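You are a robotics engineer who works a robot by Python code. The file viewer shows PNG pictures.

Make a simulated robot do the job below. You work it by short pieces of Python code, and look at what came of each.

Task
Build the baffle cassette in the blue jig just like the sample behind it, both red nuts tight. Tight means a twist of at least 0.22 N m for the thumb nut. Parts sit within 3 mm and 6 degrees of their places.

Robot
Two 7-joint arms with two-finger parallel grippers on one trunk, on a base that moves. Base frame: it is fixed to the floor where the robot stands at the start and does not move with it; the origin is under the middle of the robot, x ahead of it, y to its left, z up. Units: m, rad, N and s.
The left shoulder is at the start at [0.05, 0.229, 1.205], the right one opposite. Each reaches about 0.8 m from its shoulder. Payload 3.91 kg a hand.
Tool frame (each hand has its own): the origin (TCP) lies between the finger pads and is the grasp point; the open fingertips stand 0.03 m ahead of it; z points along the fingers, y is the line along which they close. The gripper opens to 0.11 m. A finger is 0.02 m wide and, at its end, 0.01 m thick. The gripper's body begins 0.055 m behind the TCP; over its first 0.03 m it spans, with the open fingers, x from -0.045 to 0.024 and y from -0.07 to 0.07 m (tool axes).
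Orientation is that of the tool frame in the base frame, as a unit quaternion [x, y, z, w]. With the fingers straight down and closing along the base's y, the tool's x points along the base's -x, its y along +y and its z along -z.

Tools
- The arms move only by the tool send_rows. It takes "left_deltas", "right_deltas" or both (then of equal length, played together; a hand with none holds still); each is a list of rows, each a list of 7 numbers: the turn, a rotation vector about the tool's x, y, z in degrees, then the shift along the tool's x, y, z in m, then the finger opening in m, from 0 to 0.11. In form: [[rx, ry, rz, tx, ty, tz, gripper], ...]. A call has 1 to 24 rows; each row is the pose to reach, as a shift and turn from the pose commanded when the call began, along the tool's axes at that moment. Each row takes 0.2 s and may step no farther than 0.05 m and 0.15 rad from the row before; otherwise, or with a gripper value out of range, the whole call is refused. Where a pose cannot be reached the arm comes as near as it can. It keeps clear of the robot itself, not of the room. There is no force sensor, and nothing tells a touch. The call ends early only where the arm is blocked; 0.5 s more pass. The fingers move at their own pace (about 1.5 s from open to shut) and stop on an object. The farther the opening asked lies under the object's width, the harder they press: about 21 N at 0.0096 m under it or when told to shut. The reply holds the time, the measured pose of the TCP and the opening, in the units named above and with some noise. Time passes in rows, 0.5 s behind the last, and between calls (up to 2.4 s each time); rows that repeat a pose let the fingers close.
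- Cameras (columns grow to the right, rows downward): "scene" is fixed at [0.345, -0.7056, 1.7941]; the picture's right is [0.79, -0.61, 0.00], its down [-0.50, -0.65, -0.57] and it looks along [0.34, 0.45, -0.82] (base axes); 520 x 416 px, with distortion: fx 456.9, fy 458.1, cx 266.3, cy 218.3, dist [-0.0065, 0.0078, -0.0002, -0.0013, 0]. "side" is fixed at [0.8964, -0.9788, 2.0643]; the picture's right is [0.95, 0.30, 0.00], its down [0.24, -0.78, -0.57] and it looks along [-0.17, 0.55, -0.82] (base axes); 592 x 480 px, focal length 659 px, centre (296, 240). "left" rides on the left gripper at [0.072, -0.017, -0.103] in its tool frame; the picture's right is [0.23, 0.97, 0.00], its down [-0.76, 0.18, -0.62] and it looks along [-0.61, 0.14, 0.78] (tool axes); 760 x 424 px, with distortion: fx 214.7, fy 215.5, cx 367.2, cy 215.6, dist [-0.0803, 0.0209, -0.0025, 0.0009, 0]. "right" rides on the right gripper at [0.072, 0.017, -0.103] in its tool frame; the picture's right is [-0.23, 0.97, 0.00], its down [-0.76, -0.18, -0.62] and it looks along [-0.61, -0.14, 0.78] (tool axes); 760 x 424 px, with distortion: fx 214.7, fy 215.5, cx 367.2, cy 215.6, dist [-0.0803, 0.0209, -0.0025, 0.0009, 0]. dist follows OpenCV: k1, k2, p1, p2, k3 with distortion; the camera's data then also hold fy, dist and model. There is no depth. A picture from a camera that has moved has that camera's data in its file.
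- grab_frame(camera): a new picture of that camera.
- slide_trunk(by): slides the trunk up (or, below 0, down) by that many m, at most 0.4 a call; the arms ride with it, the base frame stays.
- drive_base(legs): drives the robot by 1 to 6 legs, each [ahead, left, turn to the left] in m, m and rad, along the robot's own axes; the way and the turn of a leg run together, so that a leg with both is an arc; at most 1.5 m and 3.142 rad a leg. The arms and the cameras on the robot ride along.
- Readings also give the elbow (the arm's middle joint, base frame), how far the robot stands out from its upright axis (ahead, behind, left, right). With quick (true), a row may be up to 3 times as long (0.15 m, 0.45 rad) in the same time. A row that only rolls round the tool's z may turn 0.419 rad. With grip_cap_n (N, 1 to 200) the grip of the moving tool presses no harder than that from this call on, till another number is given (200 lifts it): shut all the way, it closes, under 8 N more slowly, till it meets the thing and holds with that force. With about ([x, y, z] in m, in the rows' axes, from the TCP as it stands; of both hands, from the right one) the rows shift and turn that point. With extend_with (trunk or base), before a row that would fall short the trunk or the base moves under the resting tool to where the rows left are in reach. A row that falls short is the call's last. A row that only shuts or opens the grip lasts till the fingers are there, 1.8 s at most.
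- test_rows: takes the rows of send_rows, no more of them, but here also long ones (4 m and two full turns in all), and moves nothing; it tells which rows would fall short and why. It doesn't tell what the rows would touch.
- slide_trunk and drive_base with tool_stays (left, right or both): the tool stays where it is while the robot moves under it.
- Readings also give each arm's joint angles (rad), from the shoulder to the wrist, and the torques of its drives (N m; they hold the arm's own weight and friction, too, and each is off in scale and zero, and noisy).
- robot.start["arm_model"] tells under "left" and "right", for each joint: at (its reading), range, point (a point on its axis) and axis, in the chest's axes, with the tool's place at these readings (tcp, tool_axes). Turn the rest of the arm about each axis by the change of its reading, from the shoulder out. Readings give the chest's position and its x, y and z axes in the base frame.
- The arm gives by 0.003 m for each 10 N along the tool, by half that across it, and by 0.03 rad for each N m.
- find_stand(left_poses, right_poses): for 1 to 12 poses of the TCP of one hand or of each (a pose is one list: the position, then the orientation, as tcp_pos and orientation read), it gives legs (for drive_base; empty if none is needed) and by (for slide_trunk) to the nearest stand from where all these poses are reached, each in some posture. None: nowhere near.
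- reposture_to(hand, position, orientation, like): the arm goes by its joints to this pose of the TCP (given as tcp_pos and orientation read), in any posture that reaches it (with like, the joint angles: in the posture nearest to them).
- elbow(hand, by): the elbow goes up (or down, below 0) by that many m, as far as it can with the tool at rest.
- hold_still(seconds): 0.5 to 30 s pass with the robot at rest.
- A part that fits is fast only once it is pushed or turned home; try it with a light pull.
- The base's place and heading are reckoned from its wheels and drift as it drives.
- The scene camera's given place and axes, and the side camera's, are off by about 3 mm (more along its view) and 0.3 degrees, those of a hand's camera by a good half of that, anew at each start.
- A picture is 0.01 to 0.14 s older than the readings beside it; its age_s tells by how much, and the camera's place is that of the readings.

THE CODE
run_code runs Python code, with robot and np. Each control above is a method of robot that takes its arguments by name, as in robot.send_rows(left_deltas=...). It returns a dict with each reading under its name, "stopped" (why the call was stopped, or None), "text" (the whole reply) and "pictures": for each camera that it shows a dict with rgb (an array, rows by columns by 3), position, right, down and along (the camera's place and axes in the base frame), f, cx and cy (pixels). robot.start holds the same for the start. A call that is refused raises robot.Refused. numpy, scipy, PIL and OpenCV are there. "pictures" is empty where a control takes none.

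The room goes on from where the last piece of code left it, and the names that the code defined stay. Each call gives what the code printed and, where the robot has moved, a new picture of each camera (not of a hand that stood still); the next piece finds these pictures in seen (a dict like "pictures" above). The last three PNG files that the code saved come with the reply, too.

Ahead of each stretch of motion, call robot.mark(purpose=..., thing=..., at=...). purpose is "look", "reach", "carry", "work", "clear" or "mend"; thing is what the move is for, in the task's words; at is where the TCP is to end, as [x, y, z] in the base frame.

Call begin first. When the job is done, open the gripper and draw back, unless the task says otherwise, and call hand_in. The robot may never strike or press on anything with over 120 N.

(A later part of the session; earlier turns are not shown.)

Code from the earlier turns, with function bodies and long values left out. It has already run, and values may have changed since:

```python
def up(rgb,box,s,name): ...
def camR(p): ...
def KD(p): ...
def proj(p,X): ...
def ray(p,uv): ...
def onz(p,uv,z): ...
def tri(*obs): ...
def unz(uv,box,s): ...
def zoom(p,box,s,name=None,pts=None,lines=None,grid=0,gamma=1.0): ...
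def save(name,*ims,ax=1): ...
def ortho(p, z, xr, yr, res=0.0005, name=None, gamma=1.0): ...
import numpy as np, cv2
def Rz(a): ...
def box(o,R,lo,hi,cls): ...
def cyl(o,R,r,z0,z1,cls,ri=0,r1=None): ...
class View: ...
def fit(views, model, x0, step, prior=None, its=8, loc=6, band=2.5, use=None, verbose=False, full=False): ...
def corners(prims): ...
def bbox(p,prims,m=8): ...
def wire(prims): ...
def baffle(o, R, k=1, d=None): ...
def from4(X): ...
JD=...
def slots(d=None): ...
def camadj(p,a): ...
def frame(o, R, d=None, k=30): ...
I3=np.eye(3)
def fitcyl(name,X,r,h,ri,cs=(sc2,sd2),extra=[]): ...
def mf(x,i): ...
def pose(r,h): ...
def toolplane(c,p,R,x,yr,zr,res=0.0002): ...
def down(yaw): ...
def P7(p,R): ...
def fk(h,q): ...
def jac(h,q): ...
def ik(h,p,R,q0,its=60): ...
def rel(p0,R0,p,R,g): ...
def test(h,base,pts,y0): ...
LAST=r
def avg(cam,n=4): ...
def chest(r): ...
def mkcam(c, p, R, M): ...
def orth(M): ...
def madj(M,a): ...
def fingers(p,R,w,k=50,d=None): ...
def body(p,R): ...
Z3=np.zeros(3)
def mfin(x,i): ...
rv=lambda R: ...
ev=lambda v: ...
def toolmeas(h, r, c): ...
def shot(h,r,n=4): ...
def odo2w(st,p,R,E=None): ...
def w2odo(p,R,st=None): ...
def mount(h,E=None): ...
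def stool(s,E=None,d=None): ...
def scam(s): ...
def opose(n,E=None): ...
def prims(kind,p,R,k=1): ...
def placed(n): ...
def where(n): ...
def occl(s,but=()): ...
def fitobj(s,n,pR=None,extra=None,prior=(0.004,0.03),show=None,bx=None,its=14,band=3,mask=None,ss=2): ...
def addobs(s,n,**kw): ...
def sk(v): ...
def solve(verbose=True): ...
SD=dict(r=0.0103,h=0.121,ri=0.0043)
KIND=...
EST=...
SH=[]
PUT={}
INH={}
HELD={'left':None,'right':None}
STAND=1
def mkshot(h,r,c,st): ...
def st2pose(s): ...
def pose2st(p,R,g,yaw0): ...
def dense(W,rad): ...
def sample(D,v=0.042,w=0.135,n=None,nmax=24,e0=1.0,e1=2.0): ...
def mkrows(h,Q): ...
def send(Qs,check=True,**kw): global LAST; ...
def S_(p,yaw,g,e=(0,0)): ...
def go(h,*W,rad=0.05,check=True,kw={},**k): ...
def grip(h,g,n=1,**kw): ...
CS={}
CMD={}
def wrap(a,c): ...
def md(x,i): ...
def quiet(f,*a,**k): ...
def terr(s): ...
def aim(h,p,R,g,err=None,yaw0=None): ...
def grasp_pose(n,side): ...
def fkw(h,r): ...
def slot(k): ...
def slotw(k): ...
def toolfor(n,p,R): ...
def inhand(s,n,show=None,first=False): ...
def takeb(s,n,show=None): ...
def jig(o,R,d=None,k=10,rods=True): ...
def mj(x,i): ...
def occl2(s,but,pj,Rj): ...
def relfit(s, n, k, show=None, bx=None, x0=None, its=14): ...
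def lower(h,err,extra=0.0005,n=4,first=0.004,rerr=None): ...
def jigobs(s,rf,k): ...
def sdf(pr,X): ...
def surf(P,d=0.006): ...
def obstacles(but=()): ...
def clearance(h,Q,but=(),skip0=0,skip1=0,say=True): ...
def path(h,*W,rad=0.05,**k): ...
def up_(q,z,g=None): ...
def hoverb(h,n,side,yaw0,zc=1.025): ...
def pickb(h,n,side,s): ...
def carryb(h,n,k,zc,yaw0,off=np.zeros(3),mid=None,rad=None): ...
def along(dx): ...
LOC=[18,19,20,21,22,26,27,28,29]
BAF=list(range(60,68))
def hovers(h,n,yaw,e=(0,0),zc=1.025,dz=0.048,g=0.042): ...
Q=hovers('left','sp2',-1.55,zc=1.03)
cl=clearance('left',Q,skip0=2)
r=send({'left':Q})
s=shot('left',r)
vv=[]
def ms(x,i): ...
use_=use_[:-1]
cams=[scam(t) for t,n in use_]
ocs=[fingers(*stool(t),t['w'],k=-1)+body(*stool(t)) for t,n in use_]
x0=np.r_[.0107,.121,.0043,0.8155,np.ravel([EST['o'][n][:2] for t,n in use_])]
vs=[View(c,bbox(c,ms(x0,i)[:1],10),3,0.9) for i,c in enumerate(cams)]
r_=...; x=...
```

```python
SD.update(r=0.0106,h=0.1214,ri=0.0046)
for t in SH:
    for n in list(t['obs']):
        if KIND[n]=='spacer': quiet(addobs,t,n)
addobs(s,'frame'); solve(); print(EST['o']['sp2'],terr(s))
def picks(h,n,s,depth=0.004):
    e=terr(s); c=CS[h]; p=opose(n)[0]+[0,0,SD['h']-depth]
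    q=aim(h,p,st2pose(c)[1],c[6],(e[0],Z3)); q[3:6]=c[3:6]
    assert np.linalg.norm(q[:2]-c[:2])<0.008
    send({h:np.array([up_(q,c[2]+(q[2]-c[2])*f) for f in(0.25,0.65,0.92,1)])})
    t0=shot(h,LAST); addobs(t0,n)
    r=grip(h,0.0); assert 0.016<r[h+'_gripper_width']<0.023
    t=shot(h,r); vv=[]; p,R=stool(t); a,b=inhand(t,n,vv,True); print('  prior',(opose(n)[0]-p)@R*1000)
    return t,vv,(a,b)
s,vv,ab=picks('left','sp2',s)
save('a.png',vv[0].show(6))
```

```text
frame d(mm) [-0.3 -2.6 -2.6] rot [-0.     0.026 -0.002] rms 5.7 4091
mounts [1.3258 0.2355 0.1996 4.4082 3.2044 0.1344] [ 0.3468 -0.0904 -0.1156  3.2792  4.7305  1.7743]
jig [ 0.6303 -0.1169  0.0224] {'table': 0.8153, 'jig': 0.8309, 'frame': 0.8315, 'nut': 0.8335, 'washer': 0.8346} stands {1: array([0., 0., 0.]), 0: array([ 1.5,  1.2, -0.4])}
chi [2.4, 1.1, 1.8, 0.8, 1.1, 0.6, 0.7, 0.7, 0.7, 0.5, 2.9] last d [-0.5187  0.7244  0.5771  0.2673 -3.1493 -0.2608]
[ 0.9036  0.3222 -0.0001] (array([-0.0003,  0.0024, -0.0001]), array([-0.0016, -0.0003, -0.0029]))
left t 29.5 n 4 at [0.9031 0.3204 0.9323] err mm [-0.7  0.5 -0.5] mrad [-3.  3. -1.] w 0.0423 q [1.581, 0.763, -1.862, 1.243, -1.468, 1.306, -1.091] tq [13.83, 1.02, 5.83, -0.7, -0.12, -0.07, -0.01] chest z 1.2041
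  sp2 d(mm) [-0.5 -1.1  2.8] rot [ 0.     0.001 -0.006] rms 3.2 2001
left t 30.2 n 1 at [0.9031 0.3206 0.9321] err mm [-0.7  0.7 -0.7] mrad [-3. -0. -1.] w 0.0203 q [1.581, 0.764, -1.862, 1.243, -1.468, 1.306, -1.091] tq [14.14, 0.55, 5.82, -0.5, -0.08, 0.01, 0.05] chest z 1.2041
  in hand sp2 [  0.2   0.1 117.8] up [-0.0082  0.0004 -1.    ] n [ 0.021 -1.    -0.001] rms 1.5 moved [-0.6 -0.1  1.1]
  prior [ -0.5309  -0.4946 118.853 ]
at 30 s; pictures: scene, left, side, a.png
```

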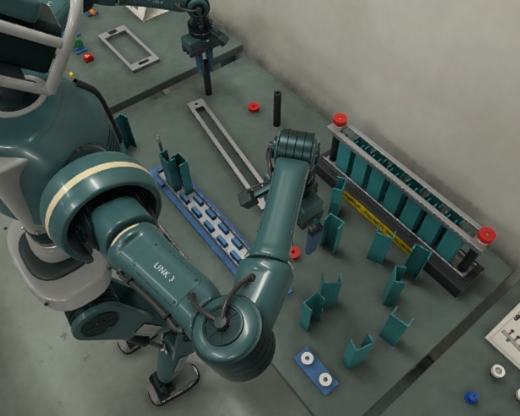

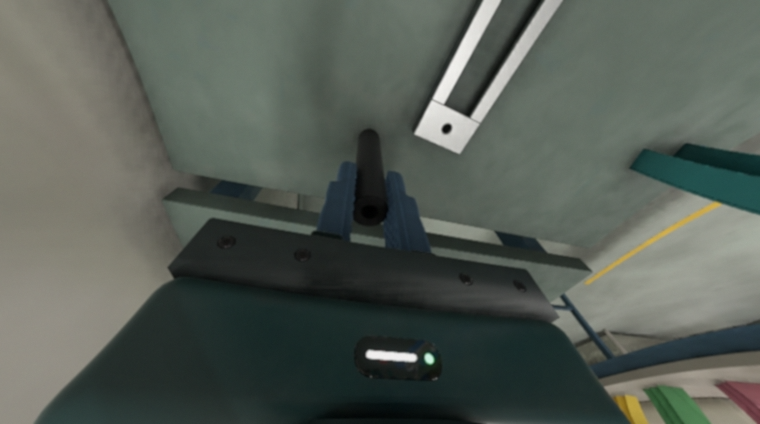

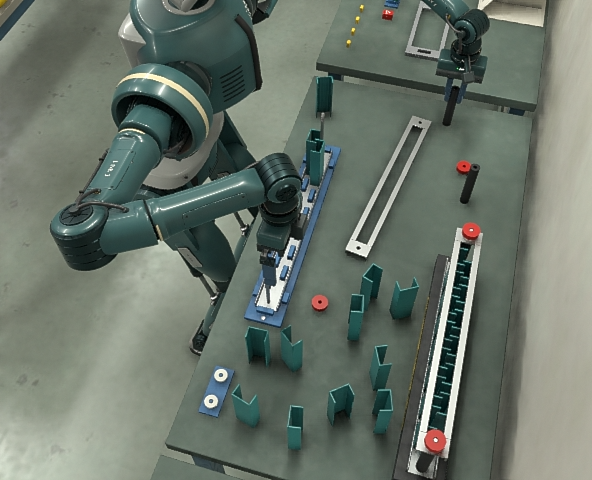

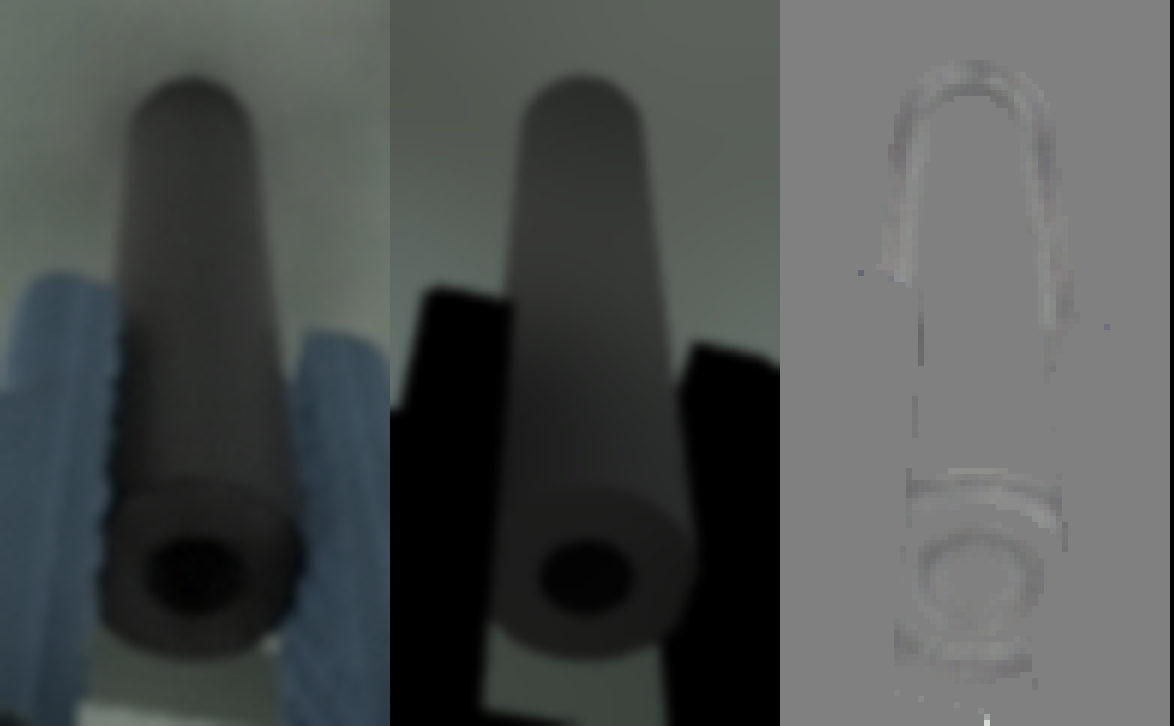

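```python
def uprot(u):
    u=np.array(u)/np.linalg.norm(u); y=np.cross(u,[1,0,0]); y/=np.linalg.norm(y); return np.stack([np.cross(y,u),y,u],1)
p,R=stool(s); u=R.T@[0,0,1.]; print(u); u[1]=0; u[0]=(u[0]*2+ab[1][0,2])/3
INH['sp2']=(ab[0],uprot(u)); HELD['left']='sp2'; s['held']='sp2'
def rodk(sg): return np.array([0,sg*JD['rod'],0.0]),I3
def rodw(sg):
    pj,Rj=opose('jig'); pj[2]=0.8303; return pj+Rj@rodk(sg)[0]
def toolrod(n,p,yaw):
    # part upright at p, tool turned to yaw
    a,b=INH[n]; R=down(yaw); u=R@b[:,2]; R=ev(np.cross(u,[0,0,1.]))@R if u[2]>0.995 else ev(np.cross(u,[0,0,1.])/np.linalg.norm(np.cross(u,[0,0,1.]))*np.arccos(u[2]))@R
    return p-R@a,R
q=aim('left',*toolrod('sp2',rodw(1)+[0.0005,-0.0015,JD['rh']+0.009],-1.55),0.0); print(q)
c=CS['left']; Q=path('left',up_(c,1.135),up_(q,1.135),q,rad=[(0.15,0.15),(0.05,0.02)],e1=3); cl=clearance('left',Q,skip0=1)
assert min(v[0] for v in cl.values())>0.005
robot.mark(purpose='carry',thing='spacer',at=[float(v) for v in q[:3]-[0,0,0.156]])
r=send({'left':Q}); s=shot('left',r); vv=[]
ROD=[23,24,25]
rf=relfit(s,'sp2',rodk(1),vv,use=LOC+BAF+ROD+[10]); 
save('a.png',vv[0].show(3)); zoom(s['c'],(335,60,415,170),10,'b.png',gamma=0.8)
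sdn=avg('side',4); zoom(sdn,(300,85,345,150),14,'c.png')
```

```text
[ 0.0026  0.0007 -1.    ]
[ 0.6261  0.099   1.1039 -1.55    0.001   0.      0.    ]
  clearance [('rods', 10.1, 15.0), ('table', 12.4, 1.0), ('frame', 30.8, 1.0), ('M', 38.2, 15.0), ('L', 56.5, 15.0)] rows 15
left t 33.6 n 15 at [0.6259 0.0995 1.1034] err mm [-0.2  0.5 -0.5] mrad [-4. -0. -1.] w 0.02 q [2.065, 0.632, -1.691, 2.334, -1.159, 1.428, 0.094] tq [8.87, 0.66, 4.85, -1.99, -0.08, -0.07, 0.09] chest z 1.2068
  jig seen off by [ 0.1 -0.2  0. ] mm [ 0.   0.  -0.1] mrad; sd [0.06 0.06 0.  ] rms [3.43]
  in hand [  0.    0.1 117.7] shift [-0.2 -0.  -0.  -0.2  0.4  0.1] | part minus place: mm [  0.1   0.4 155.6] mrad [   -2.7    -2.8 -1574. ]
at 34 s; pictures: scene, left, side, a.png, b.png, c.png
```

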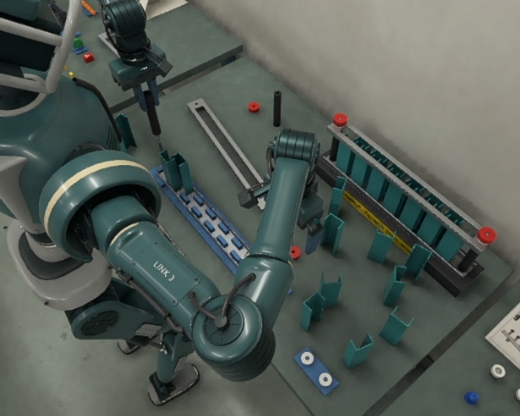

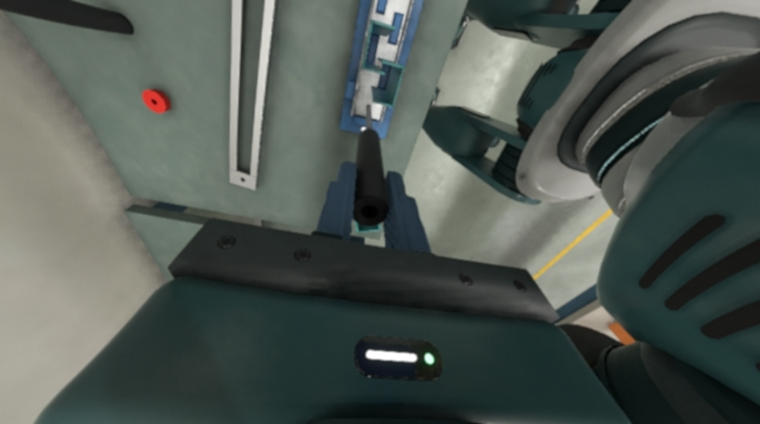

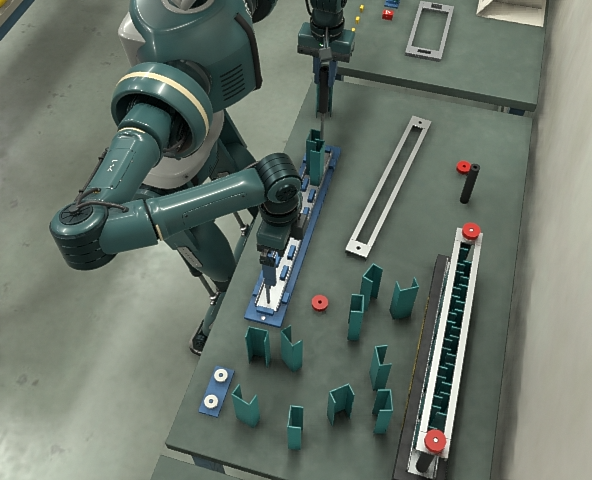

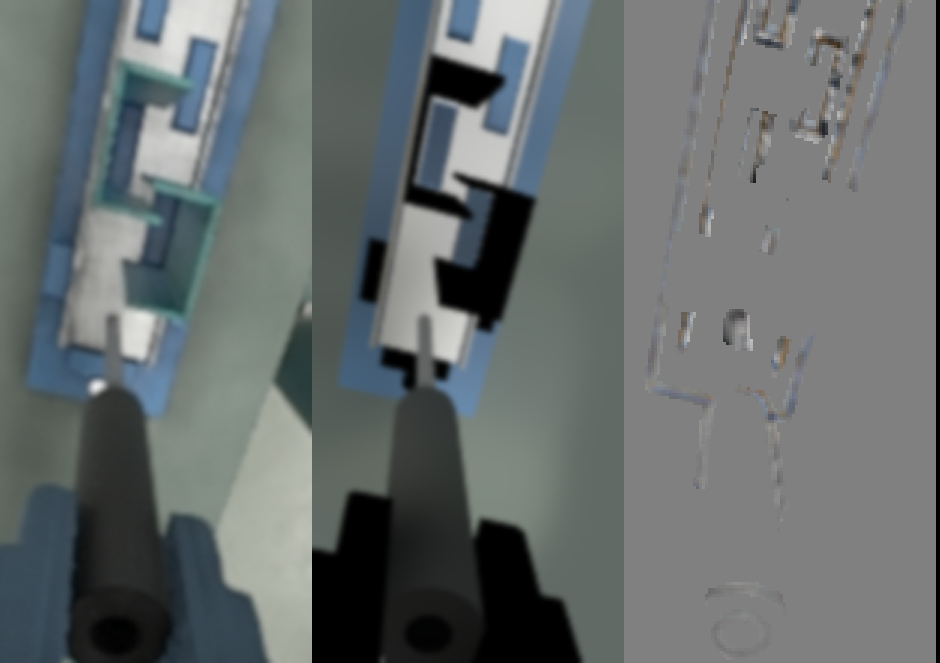

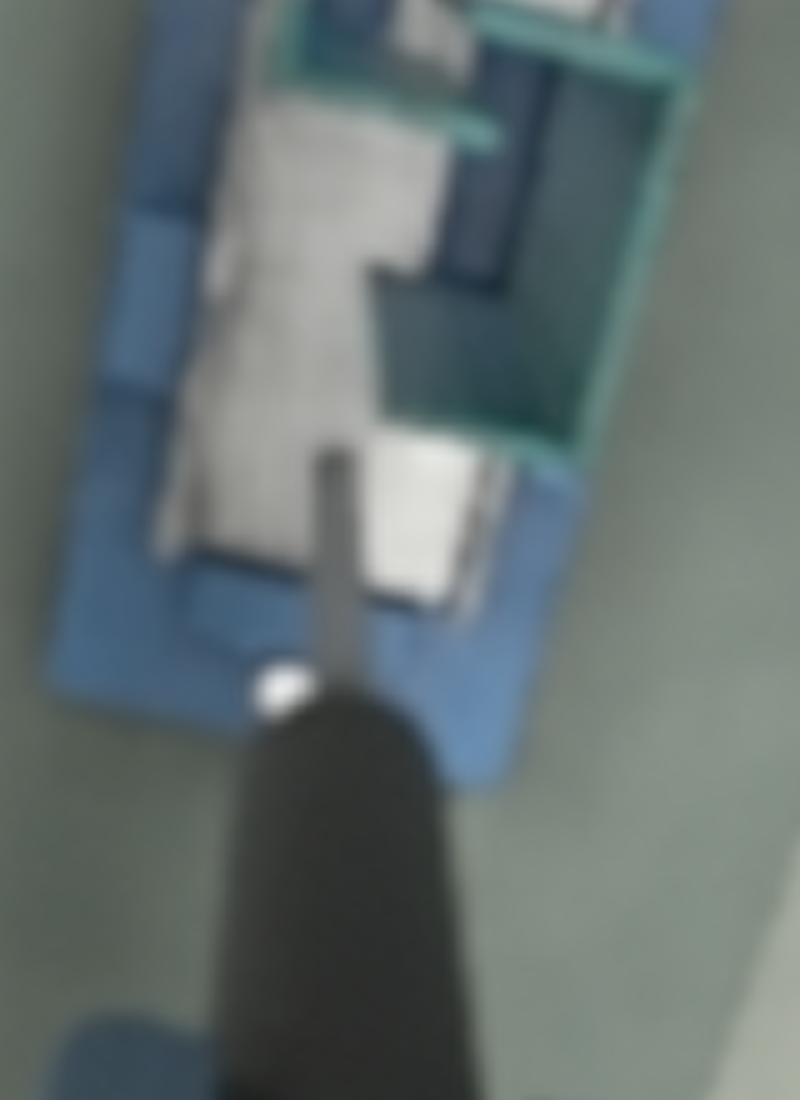

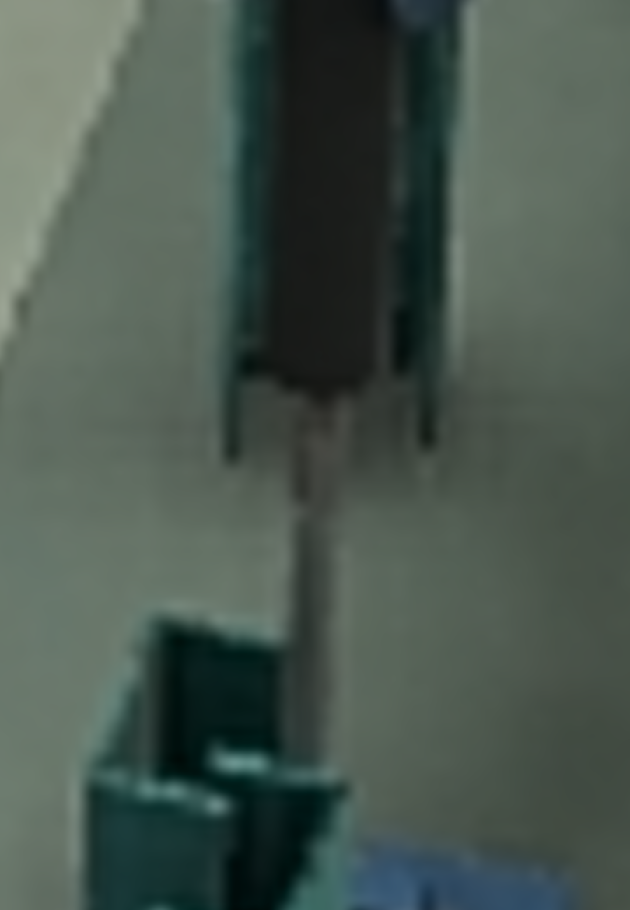

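```python
jigobs(s,rf,rodk(1)); INH['sp2']=rf['inh']
r=lower('left',np.r_[rf['err'][:2],0.020],extra=0,n=5)
s=shot('left',r); vv=[]; rf2=relfit(s,'sp2',rodk(1),vv,x0=np.r_[rf['x'][:6],np.zeros(6)],use=LOC+BAF+ROD+[10])
save('a.png',vv[0].show(3))
```

```text
left t 35.0 n 5 at [0.6261 0.0992 1.084 ] err mm [0.2 0.6 0.1] mrad [-1. -0. -4.] w 0.02 q [2.026, 0.625, -1.728, 2.354, -1.225, 1.398, 0.115] tq [8.83, -0.24, 4.66, -1.92, -0.15, -0.05, 0.07] chest z 1.2068
  jig seen off by [0.2 0.  0. ] mm [ 0.  0. -1.] mrad; sd [0.06 0.05 0.  ] rms [3.4]
  in hand [ -0.1   0.2 117.7] shift [-0.1  0.  -0.  -0.3 -0.4 -0. ] | part minus place: mm [  0.1   0.5 136.9] mrad [   -2.6    -1.1 -1574.8]
at 35 s; pictures: scene, left, side, a.png
```

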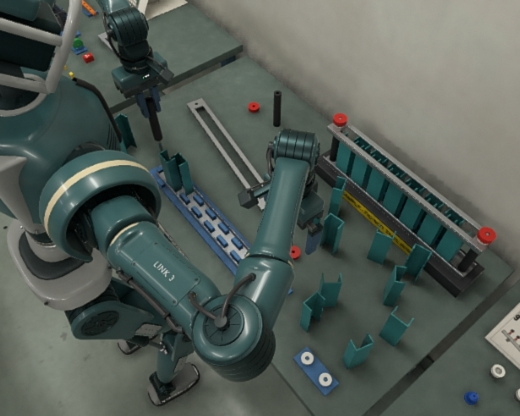

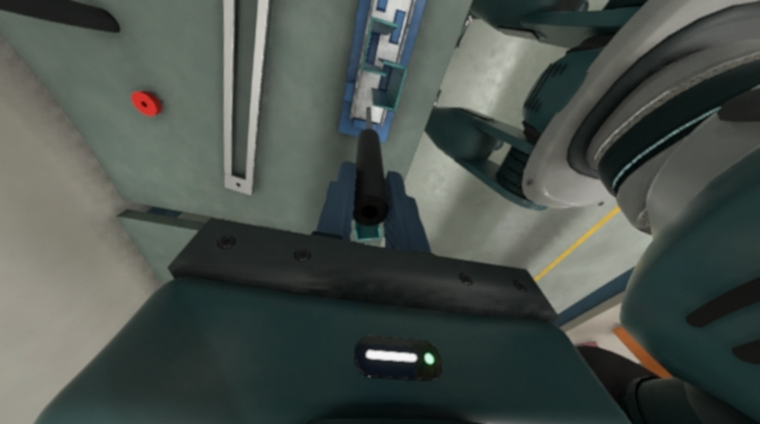

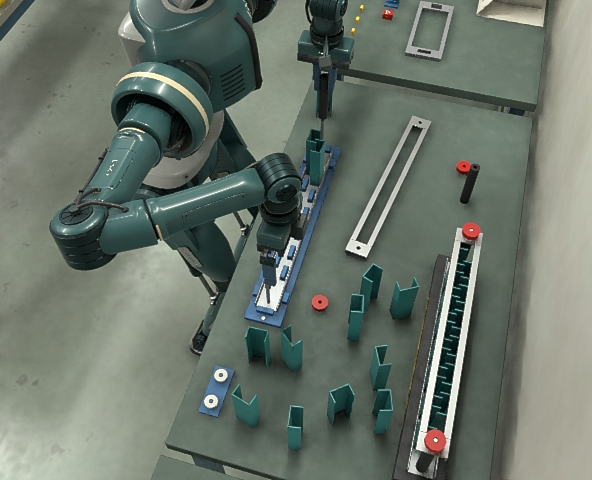

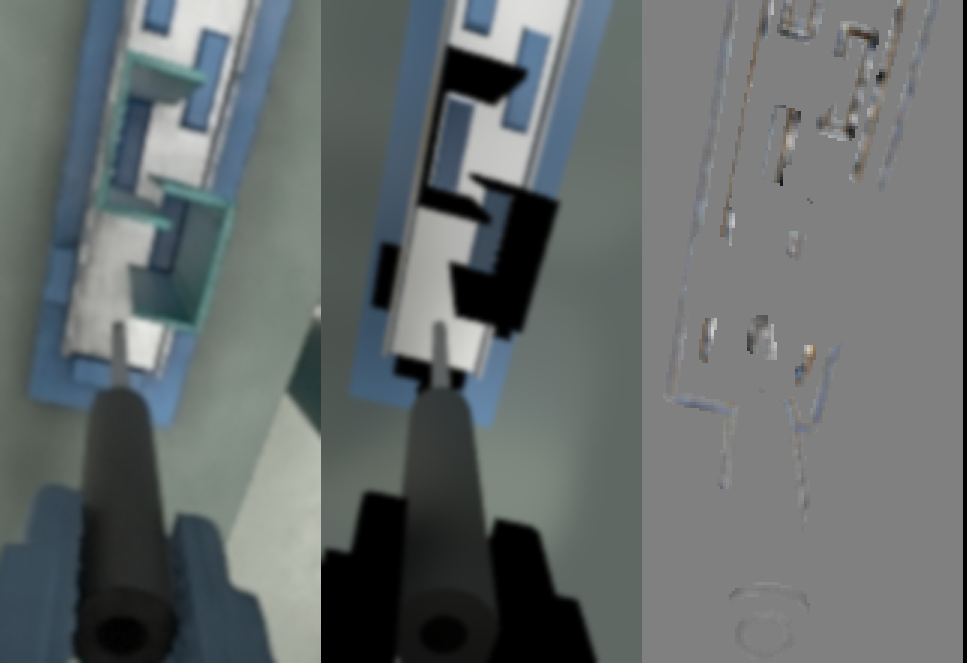

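```python
jigobs(s,rf2,rodk(1)); c=CS['left']; q=up_(c,c[2]-rf2['err'][2]-0.0003); q[1]-=0.0003
r=go('left',q,v=0.022,e1=2.5)
s=shot('left',r); vv=[]; rf3=relfit(s,'sp2',rodk(1),vv,use=LOC+BAF+[10])
save('a.png',vv[0].show(3)); zoom(s['c'],(325,150,425,260),9,'b.png',gamma=0.8)
```

```text
left t 36.9 n 8 at [0.6251 0.0988 0.9474] err mm [-0.8  0.5  0.6] mrad [-2.  1.  0.] w 0.02 q [1.763, 0.538, -2.03, 2.356, -1.71, 1.199, 0.251] tq [9.47, 0.95, 4.53, 1.12, -0.16, -0.04, 0.06] chest z 1.2054
  jig seen off by [-0.6  0.5  0. ] mm [0.  0.  0.5] mrad; sd [0.06 0.04 0.  ] rms [3.45]
  in hand [  0.3   0.1 117.7] shift [ 0.2 -0.  -0.   0.5  1.4  0. ] | part minus place: mm [ 0.3 -1.6 -1.1] mrad [   -3.4    -2.8 -1575.2]
at 37 s; pictures: scene, left, side, a.png, b.png
```

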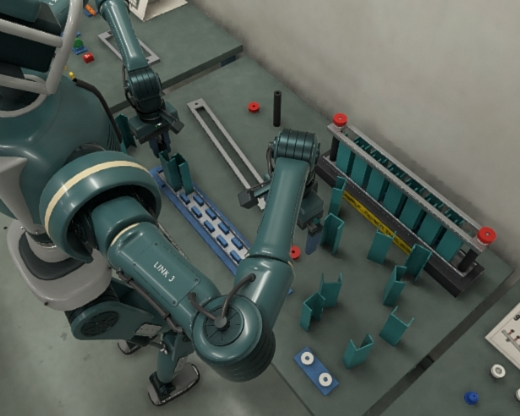

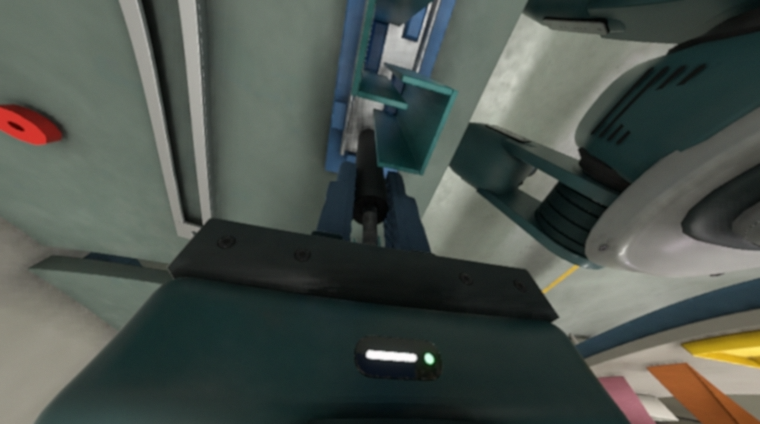

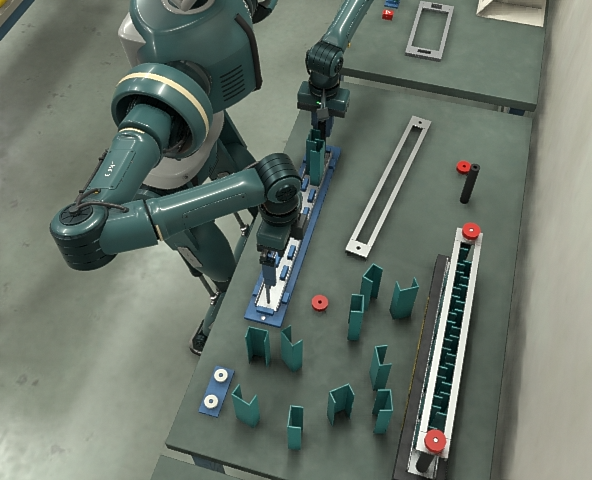

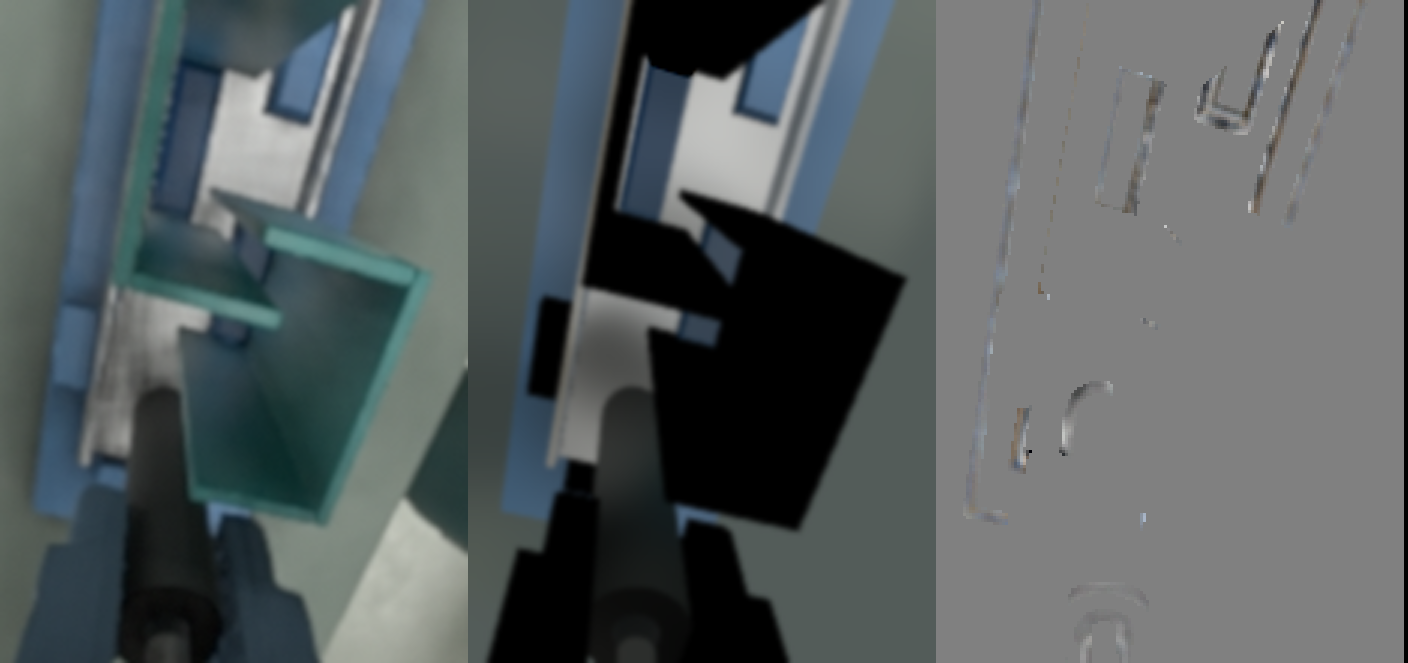

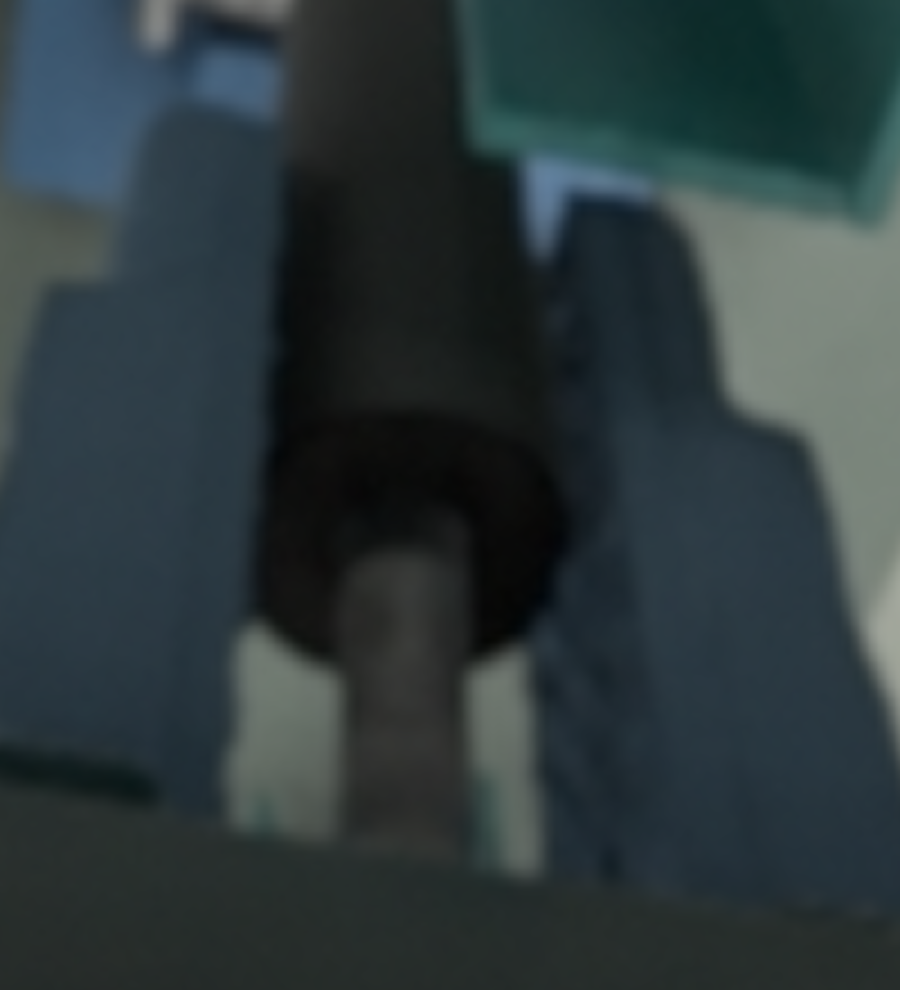

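```python
jigobs(s,rf3,rodk(1))
robot.mark(purpose='clear',thing='spacer',at=[0.626,0.099,1.04])
r=grip('left',0.034); PUT['sp2']=rodk(1); HELD['left']=None; solve(False)
yw=np.radians(-14); tilt=np.radians(12); e=tilt*np.array([np.sin(yw),-np.cos(yw)])
print(st2pose(S_(Z3,yw,0,e))[1][:,2])
p=opose('sp1')[0]+[0,0,SD['h']+0.05]; q=aim('left',p,ev([e[0],e[1],0])@down(yw),0.042,yaw0=yw); c=CS['left']
Q=path('left',up_(c,1.05),up_(q,1.03),q,rad=[(0.03,0.06),(0.06,0.025)],e1=2.5); cl=clearance('left',Q,skip0=0.5)
assert min(v[0] for v in cl.values())>0.004
robot.mark(purpose='reach',thing='spacer',at=[float(v) for v in Q[-1][:3]-[0,0,0.054]])
r=send({'left':Q}); s=shot('left',r); vv=[]
for n in('sp1','nutL'): addobs(s,n,show=vv)
solve(); print(EST['o']['sp1'],terr(s))
save('a.png',*[v.show(5) for v in vv],ax=0)
```

```text
left t 37.5 n 1 at [0.625  0.099  0.9472] err mm [-0.9  0.7  0.4] mrad [-2.  1.  0.] w 0.0343 q [1.761, 0.539, -2.03, 2.356, -1.712, 1.199, 0.251] tq [9.78, 1.02, 4.73, 0.76, -0.06, 0.03, 0.02] chest z 1.2055
[ 0.2017 -0.0503 -0.9781]
  clearance [('sp2', 6.1, 0.5), ('rods', 10.2, 2.5), ('M', 16.8, 0.5), ('sp1', 21.4, 15.0), ('L', 44.8, 0.5)] rows 15
left t 40.9 n 15 at [0.9883 0.0796 0.9873] err mm [-0.8  0.8  0.5] mrad [-1. -2. -2.] w 0.0413 q [1.642, 0.157, -1.873, 0.873, -1.419, 1.204, 0.457] tq [16.75, 1.12, 4.75, -1.12, -0.3, -0.25, 0.08] chest z 1.2051
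  sp1 d(mm) [0.7 0.3 4.2] rot [-0.008 -0.006  0.014] rms 1.8 1167
  nutL d(mm) [ 0.2 -1.3  3.5] rot [-0.003  0.001  0.   ] rms 3.3 755
mounts [1.4734 0.2424 0.2363 4.4795 3.0253 0.1118] [ 0.3691 -0.0964 -0.0873  3.361   4.6984  1.616 ]
jig [ 0.6303 -0.117   0.0224] {'table': 0.8154, 'jig': 0.8307, 'frame': 0.8315, 'nut': 0.8336, 'washer': 0.8346} stands {1: array([0., 0., 0.]), 0: array([ 1.6,  1.2, -0.3])}
chi [2.4, 1.1, 1.8, 0.8, 1.2, 0.5, 0.6, 0.6, 0.7, 0.5, 3.0, 0.6, 0.3, 0.3, 0.5, 0.6] last d [ 0.2337 -0.022  -0.0036  0.246  -0.0632 -0.2465]
[ 0.9891  0.0789 -0.0001] (array([-0.0021,  0.0019,  0.0002]), array([-0.0034, -0.001 , -0.0041]))
at 41 s; pictures: scene, left, side, a.png
```

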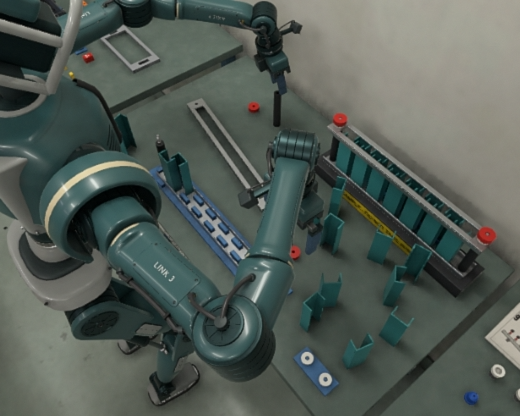

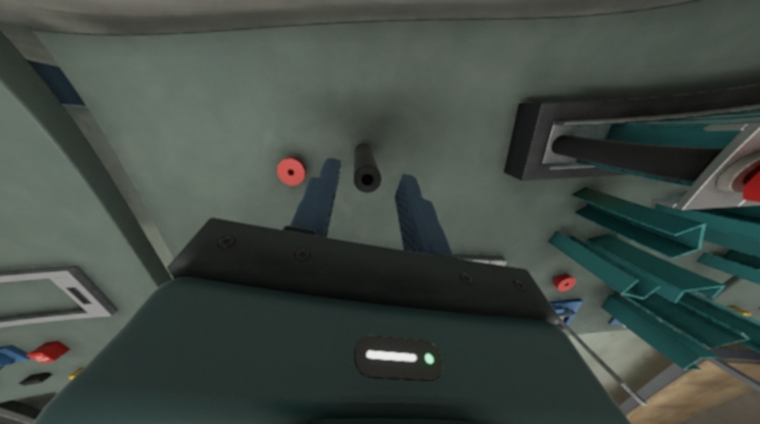

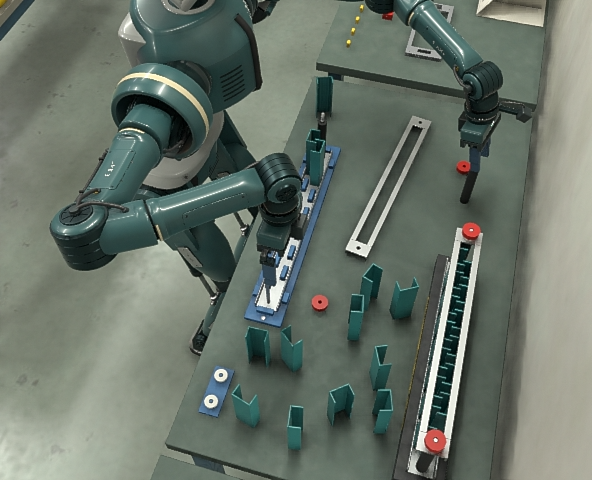

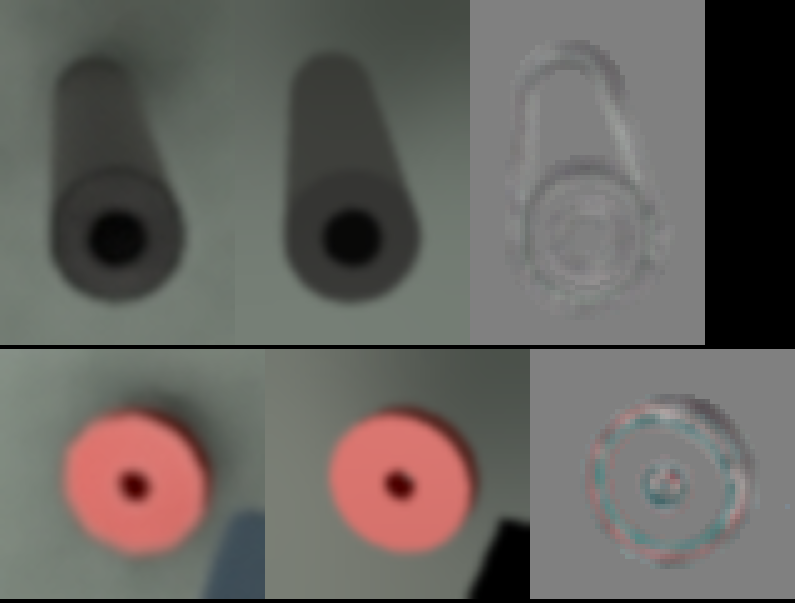

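```python
s_hov=s
def picks(h,n,s,depth=0.004):
    e=terr(s); c=CS[h]; R=st2pose(c)[1]; p=opose(n)[0]+[0,0,SD['h']-depth]; p[:2]-=0.013*R[:2,2]
    q=aim(h,p,R,c[6],(e[0],Z3)); q[3:6]=c[3:6]
    assert np.linalg.norm(q[:2]-c[:2])<0.008
    send({h:np.array([up_(q,c[2]+(q[2]-c[2])*f) for f in(0.25,0.65,0.92,1)])})
    r=grip(h,0.0); assert 0.016<r[h+'_gripper_width']<0.023
    t=shot(h,r); vv=[]; p,R=stool(t); a,b=inhand(t,n,vv,True); print('  prior',(opose(n)[0]-p)@R*1000,R.T@[0,0,1.])
    return t,vv,(a,b)
s,vv,ab=picks('left','sp1',s)
save('a.png',vv[0].show(5)); zoom(s_hov['c'],(660,100,760,240),7,'b.png',gamma=0.8)
```

```text
left t 42.1 n 4 at [0.988  0.0782 0.932 ] err mm [-0.5  0.6 -0.5] mrad [-1. -2. -2.] w 0.0413 q [1.548, 0.133, -1.897, 0.829, -1.454, 1.122, 0.454] tq [16.42, 0.25, 4.25, -1.07, -0.27, -0.22, 0.09] chest z 1.2051
left t 42.9 n 1 at [0.988  0.0781 0.9317] err mm [-0.5  0.5 -0.8] mrad [-1. -2. -2.] w 0.021 q [1.548, 0.133, -1.897, 0.829, -1.456, 1.122, 0.454] tq [16.6, 0.39, 4.62, -1.45, -0.19, -0.16, 0.03] chest z 1.2051
  in hand sp1 [-19.6  -0.3 112.6] up [ 0.2011 -0.0029 -0.9796] n [ 0.943 -0.27   0.194] rms 1.9 moved [1.4 0.2 3.1]
  prior [-22.0225  -0.0704 115.2068] [ 0.2103  0.0018 -0.9776]
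at 43 s; pictures: scene, left, side, a.png, b.png
```

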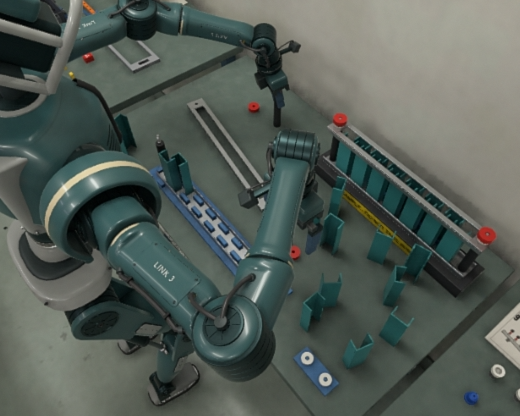

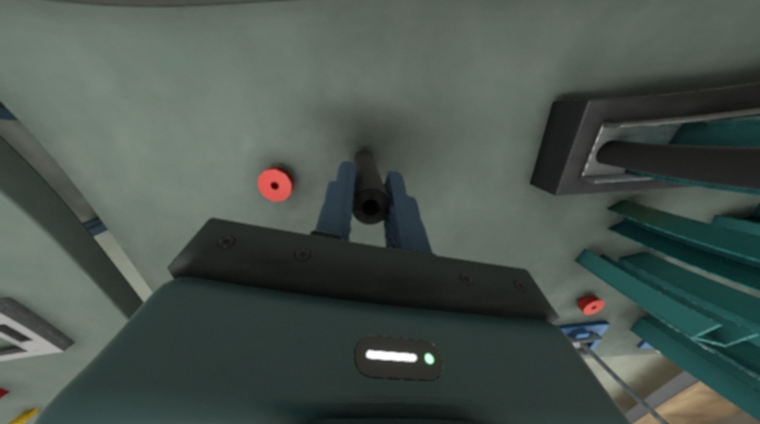

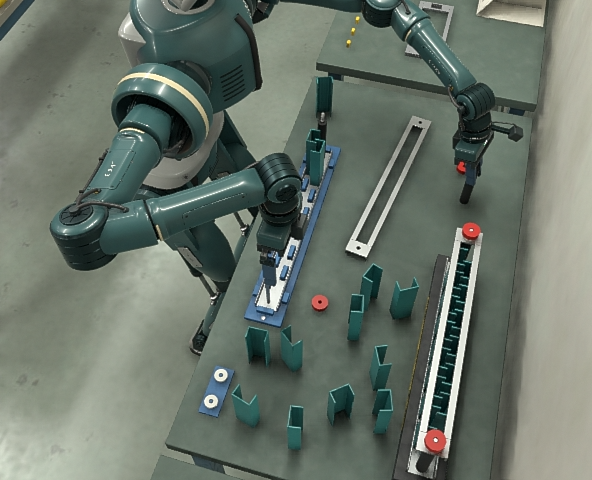

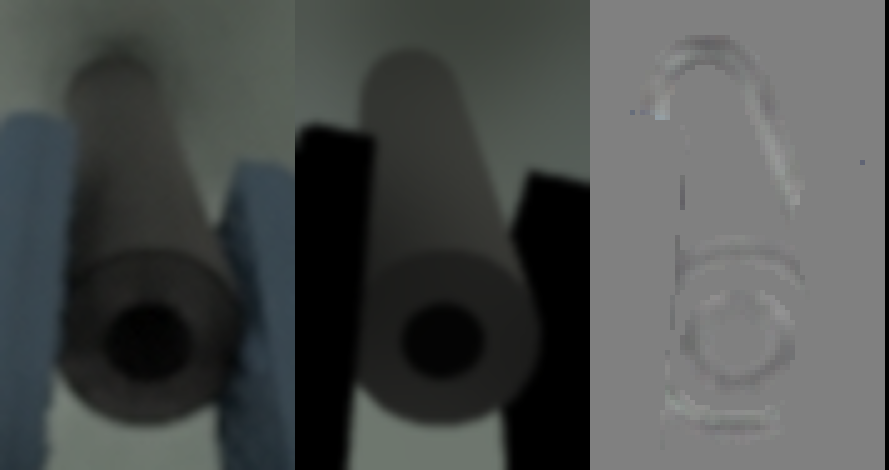

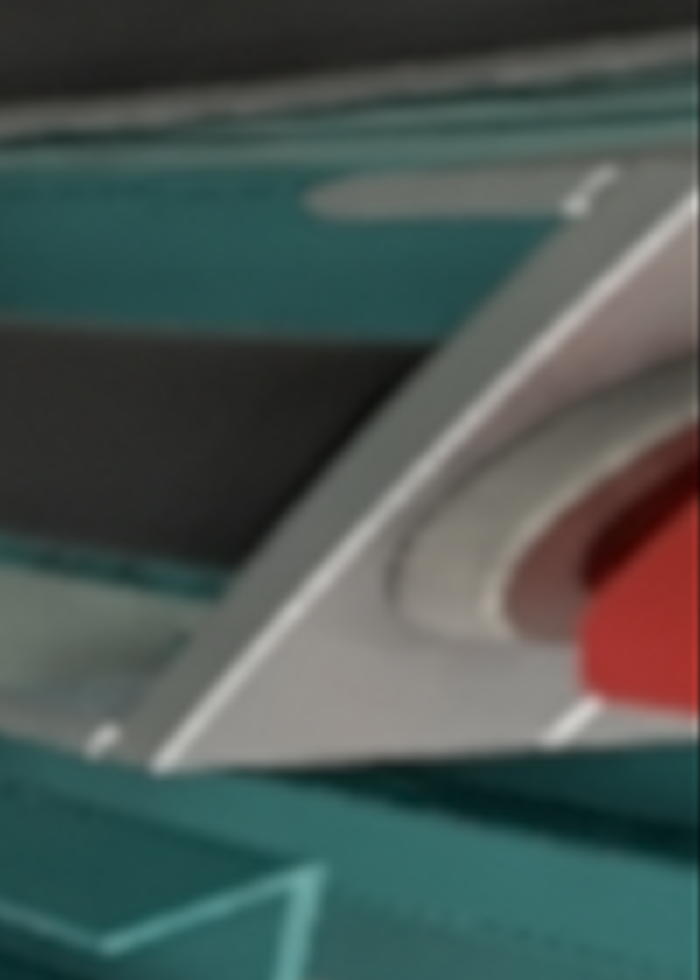

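```python
u=np.array([0.209,0,-0.978]); u/=np.linalg.norm(u)
INH['sp1']=(np.array([-0.021,0,0.1138]),uprot(u)); HELD['left']='sp1'; s['held']='sp1'
def dense2(W,rad):
    D=dense(W,rad); return D
def keeptilt(Q,tilt):
    Q=Q.copy(); Q[:,4]=tilt*np.sin(Q[:,3]); Q[:,5]=-tilt*np.cos(Q[:,3]); return Q
c=CS['left']; q=S_([0.775,-0.01,1.135],-1.25,0.0)
Q=keeptilt(path('left',up_(c,1.06),q,rad=[(0.1,0.15)],w=0.12),tilt); cl=clearance('left',Q,skip0=1); assert min(v[0] for v in cl.values())>0.005
robot.mark(purpose='carry',thing='spacer',at=[0.635,-0.334,0.95])
r=send({'left':Q})
def drive(legs,st):
    global STAND,LAST
    c0=chest(LAST); r=robot.drive_base(legs=legs); print(r['text']); LAST=r; c1=chest(r)
    assert not r['stopped']
    da=np.arctan2(c1[1][1,0],c1[1][0,0])-np.arctan2(c0[1][1,0],c0[1][0,0])
    for h in CS:
        p=c1[0]+Rz(da)@(CS[h][:3]-c0[0]); CS[h][:2]=p[:2]; CS[h][3]+=da; CMD[h]=st2pose(CS[h])
    EST['st'][st]=EST['st'][STAND].copy(); STAND=st; return r
r=drive([[-0.03,-0.19,0.0]],2)
print(CS)
sR=shot('right',r); sL=shot('left',r)
```

```text
clearance [('table', 14.3, 1.0), ('nutL', 68.5, 1.0), ('L', 135.7, 12.0), ('sample', 136.1, 1.0), ('frame', 142.3, 1.5)] rows 12
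left t 45.7 n 12 at [ 0.7739 -0.0106  1.1356] err mm [-1.1 -0.6  0.6] mrad [ 2. -2.  1.] w 0.021 q [1.95, 0.34, -1.656, 1.71, -1.234, 1.358, 0.101] tq [12.24, 1.21, 6.24, -2.19, -0.2, -0.28, 0.08] chest z 1.2074
time: 48.1
left_tcp_pos: [0.7454, -0.1979, 1.135]
left_orientation: [0.807, -0.582, 0.085, 0.06]
left_gripper_width: 0.021
left_joint angles: [1.95, 0.34, -1.656, 1.709, -1.234, 1.358, 0.101]
left_joint torques: [12.26, 1.66, 6.61, -2.0, -0.12, -0.3, 0.01]
left_elbow: [0.6519, 0.13, 1.3174]
right_tcp_pos: [0.6468, -0.5412, 1.0897]
right_orientation: [-0.001, 1.0, -0.001, 0.0]
right_gripper_width: 0.1099
right_joint angles: [-0.206, 1.752, 0.386, 2.21, -1.323, 1.604, -2.445]
right_joint torques: [5.41, 9.6, 4.78, -1.0, 0.01, -0.08, -0.18]
right_elbow: [0.4031, -0.7182, 1.2664]
trunk travel left (down, up): [-0.427, 0.076]
robot x, y, heading: [0.3206, -0.1856, 0.007]
stands out: [0.481, 0.295, 0.37, 0.6]
chest position: [0.3207, -0.1876, 1.2069]
chest axes: [[1.0, 0.0035, -0.0001], [-0.0035, 1.0, -0.0006], [0.0001, 0.0006, 1.0]]
{'left': array([ 0.7463, -0.1993,  1.135 , -1.251 , -0.1988, -0.066 ,  0.    ]), 'right': array([ 0.6454, -0.5425,  1.0897,  3.1452,  0.    ,  0.    ,  0.11  ])}
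at 48 s; pictures: scene, right, left, side
```

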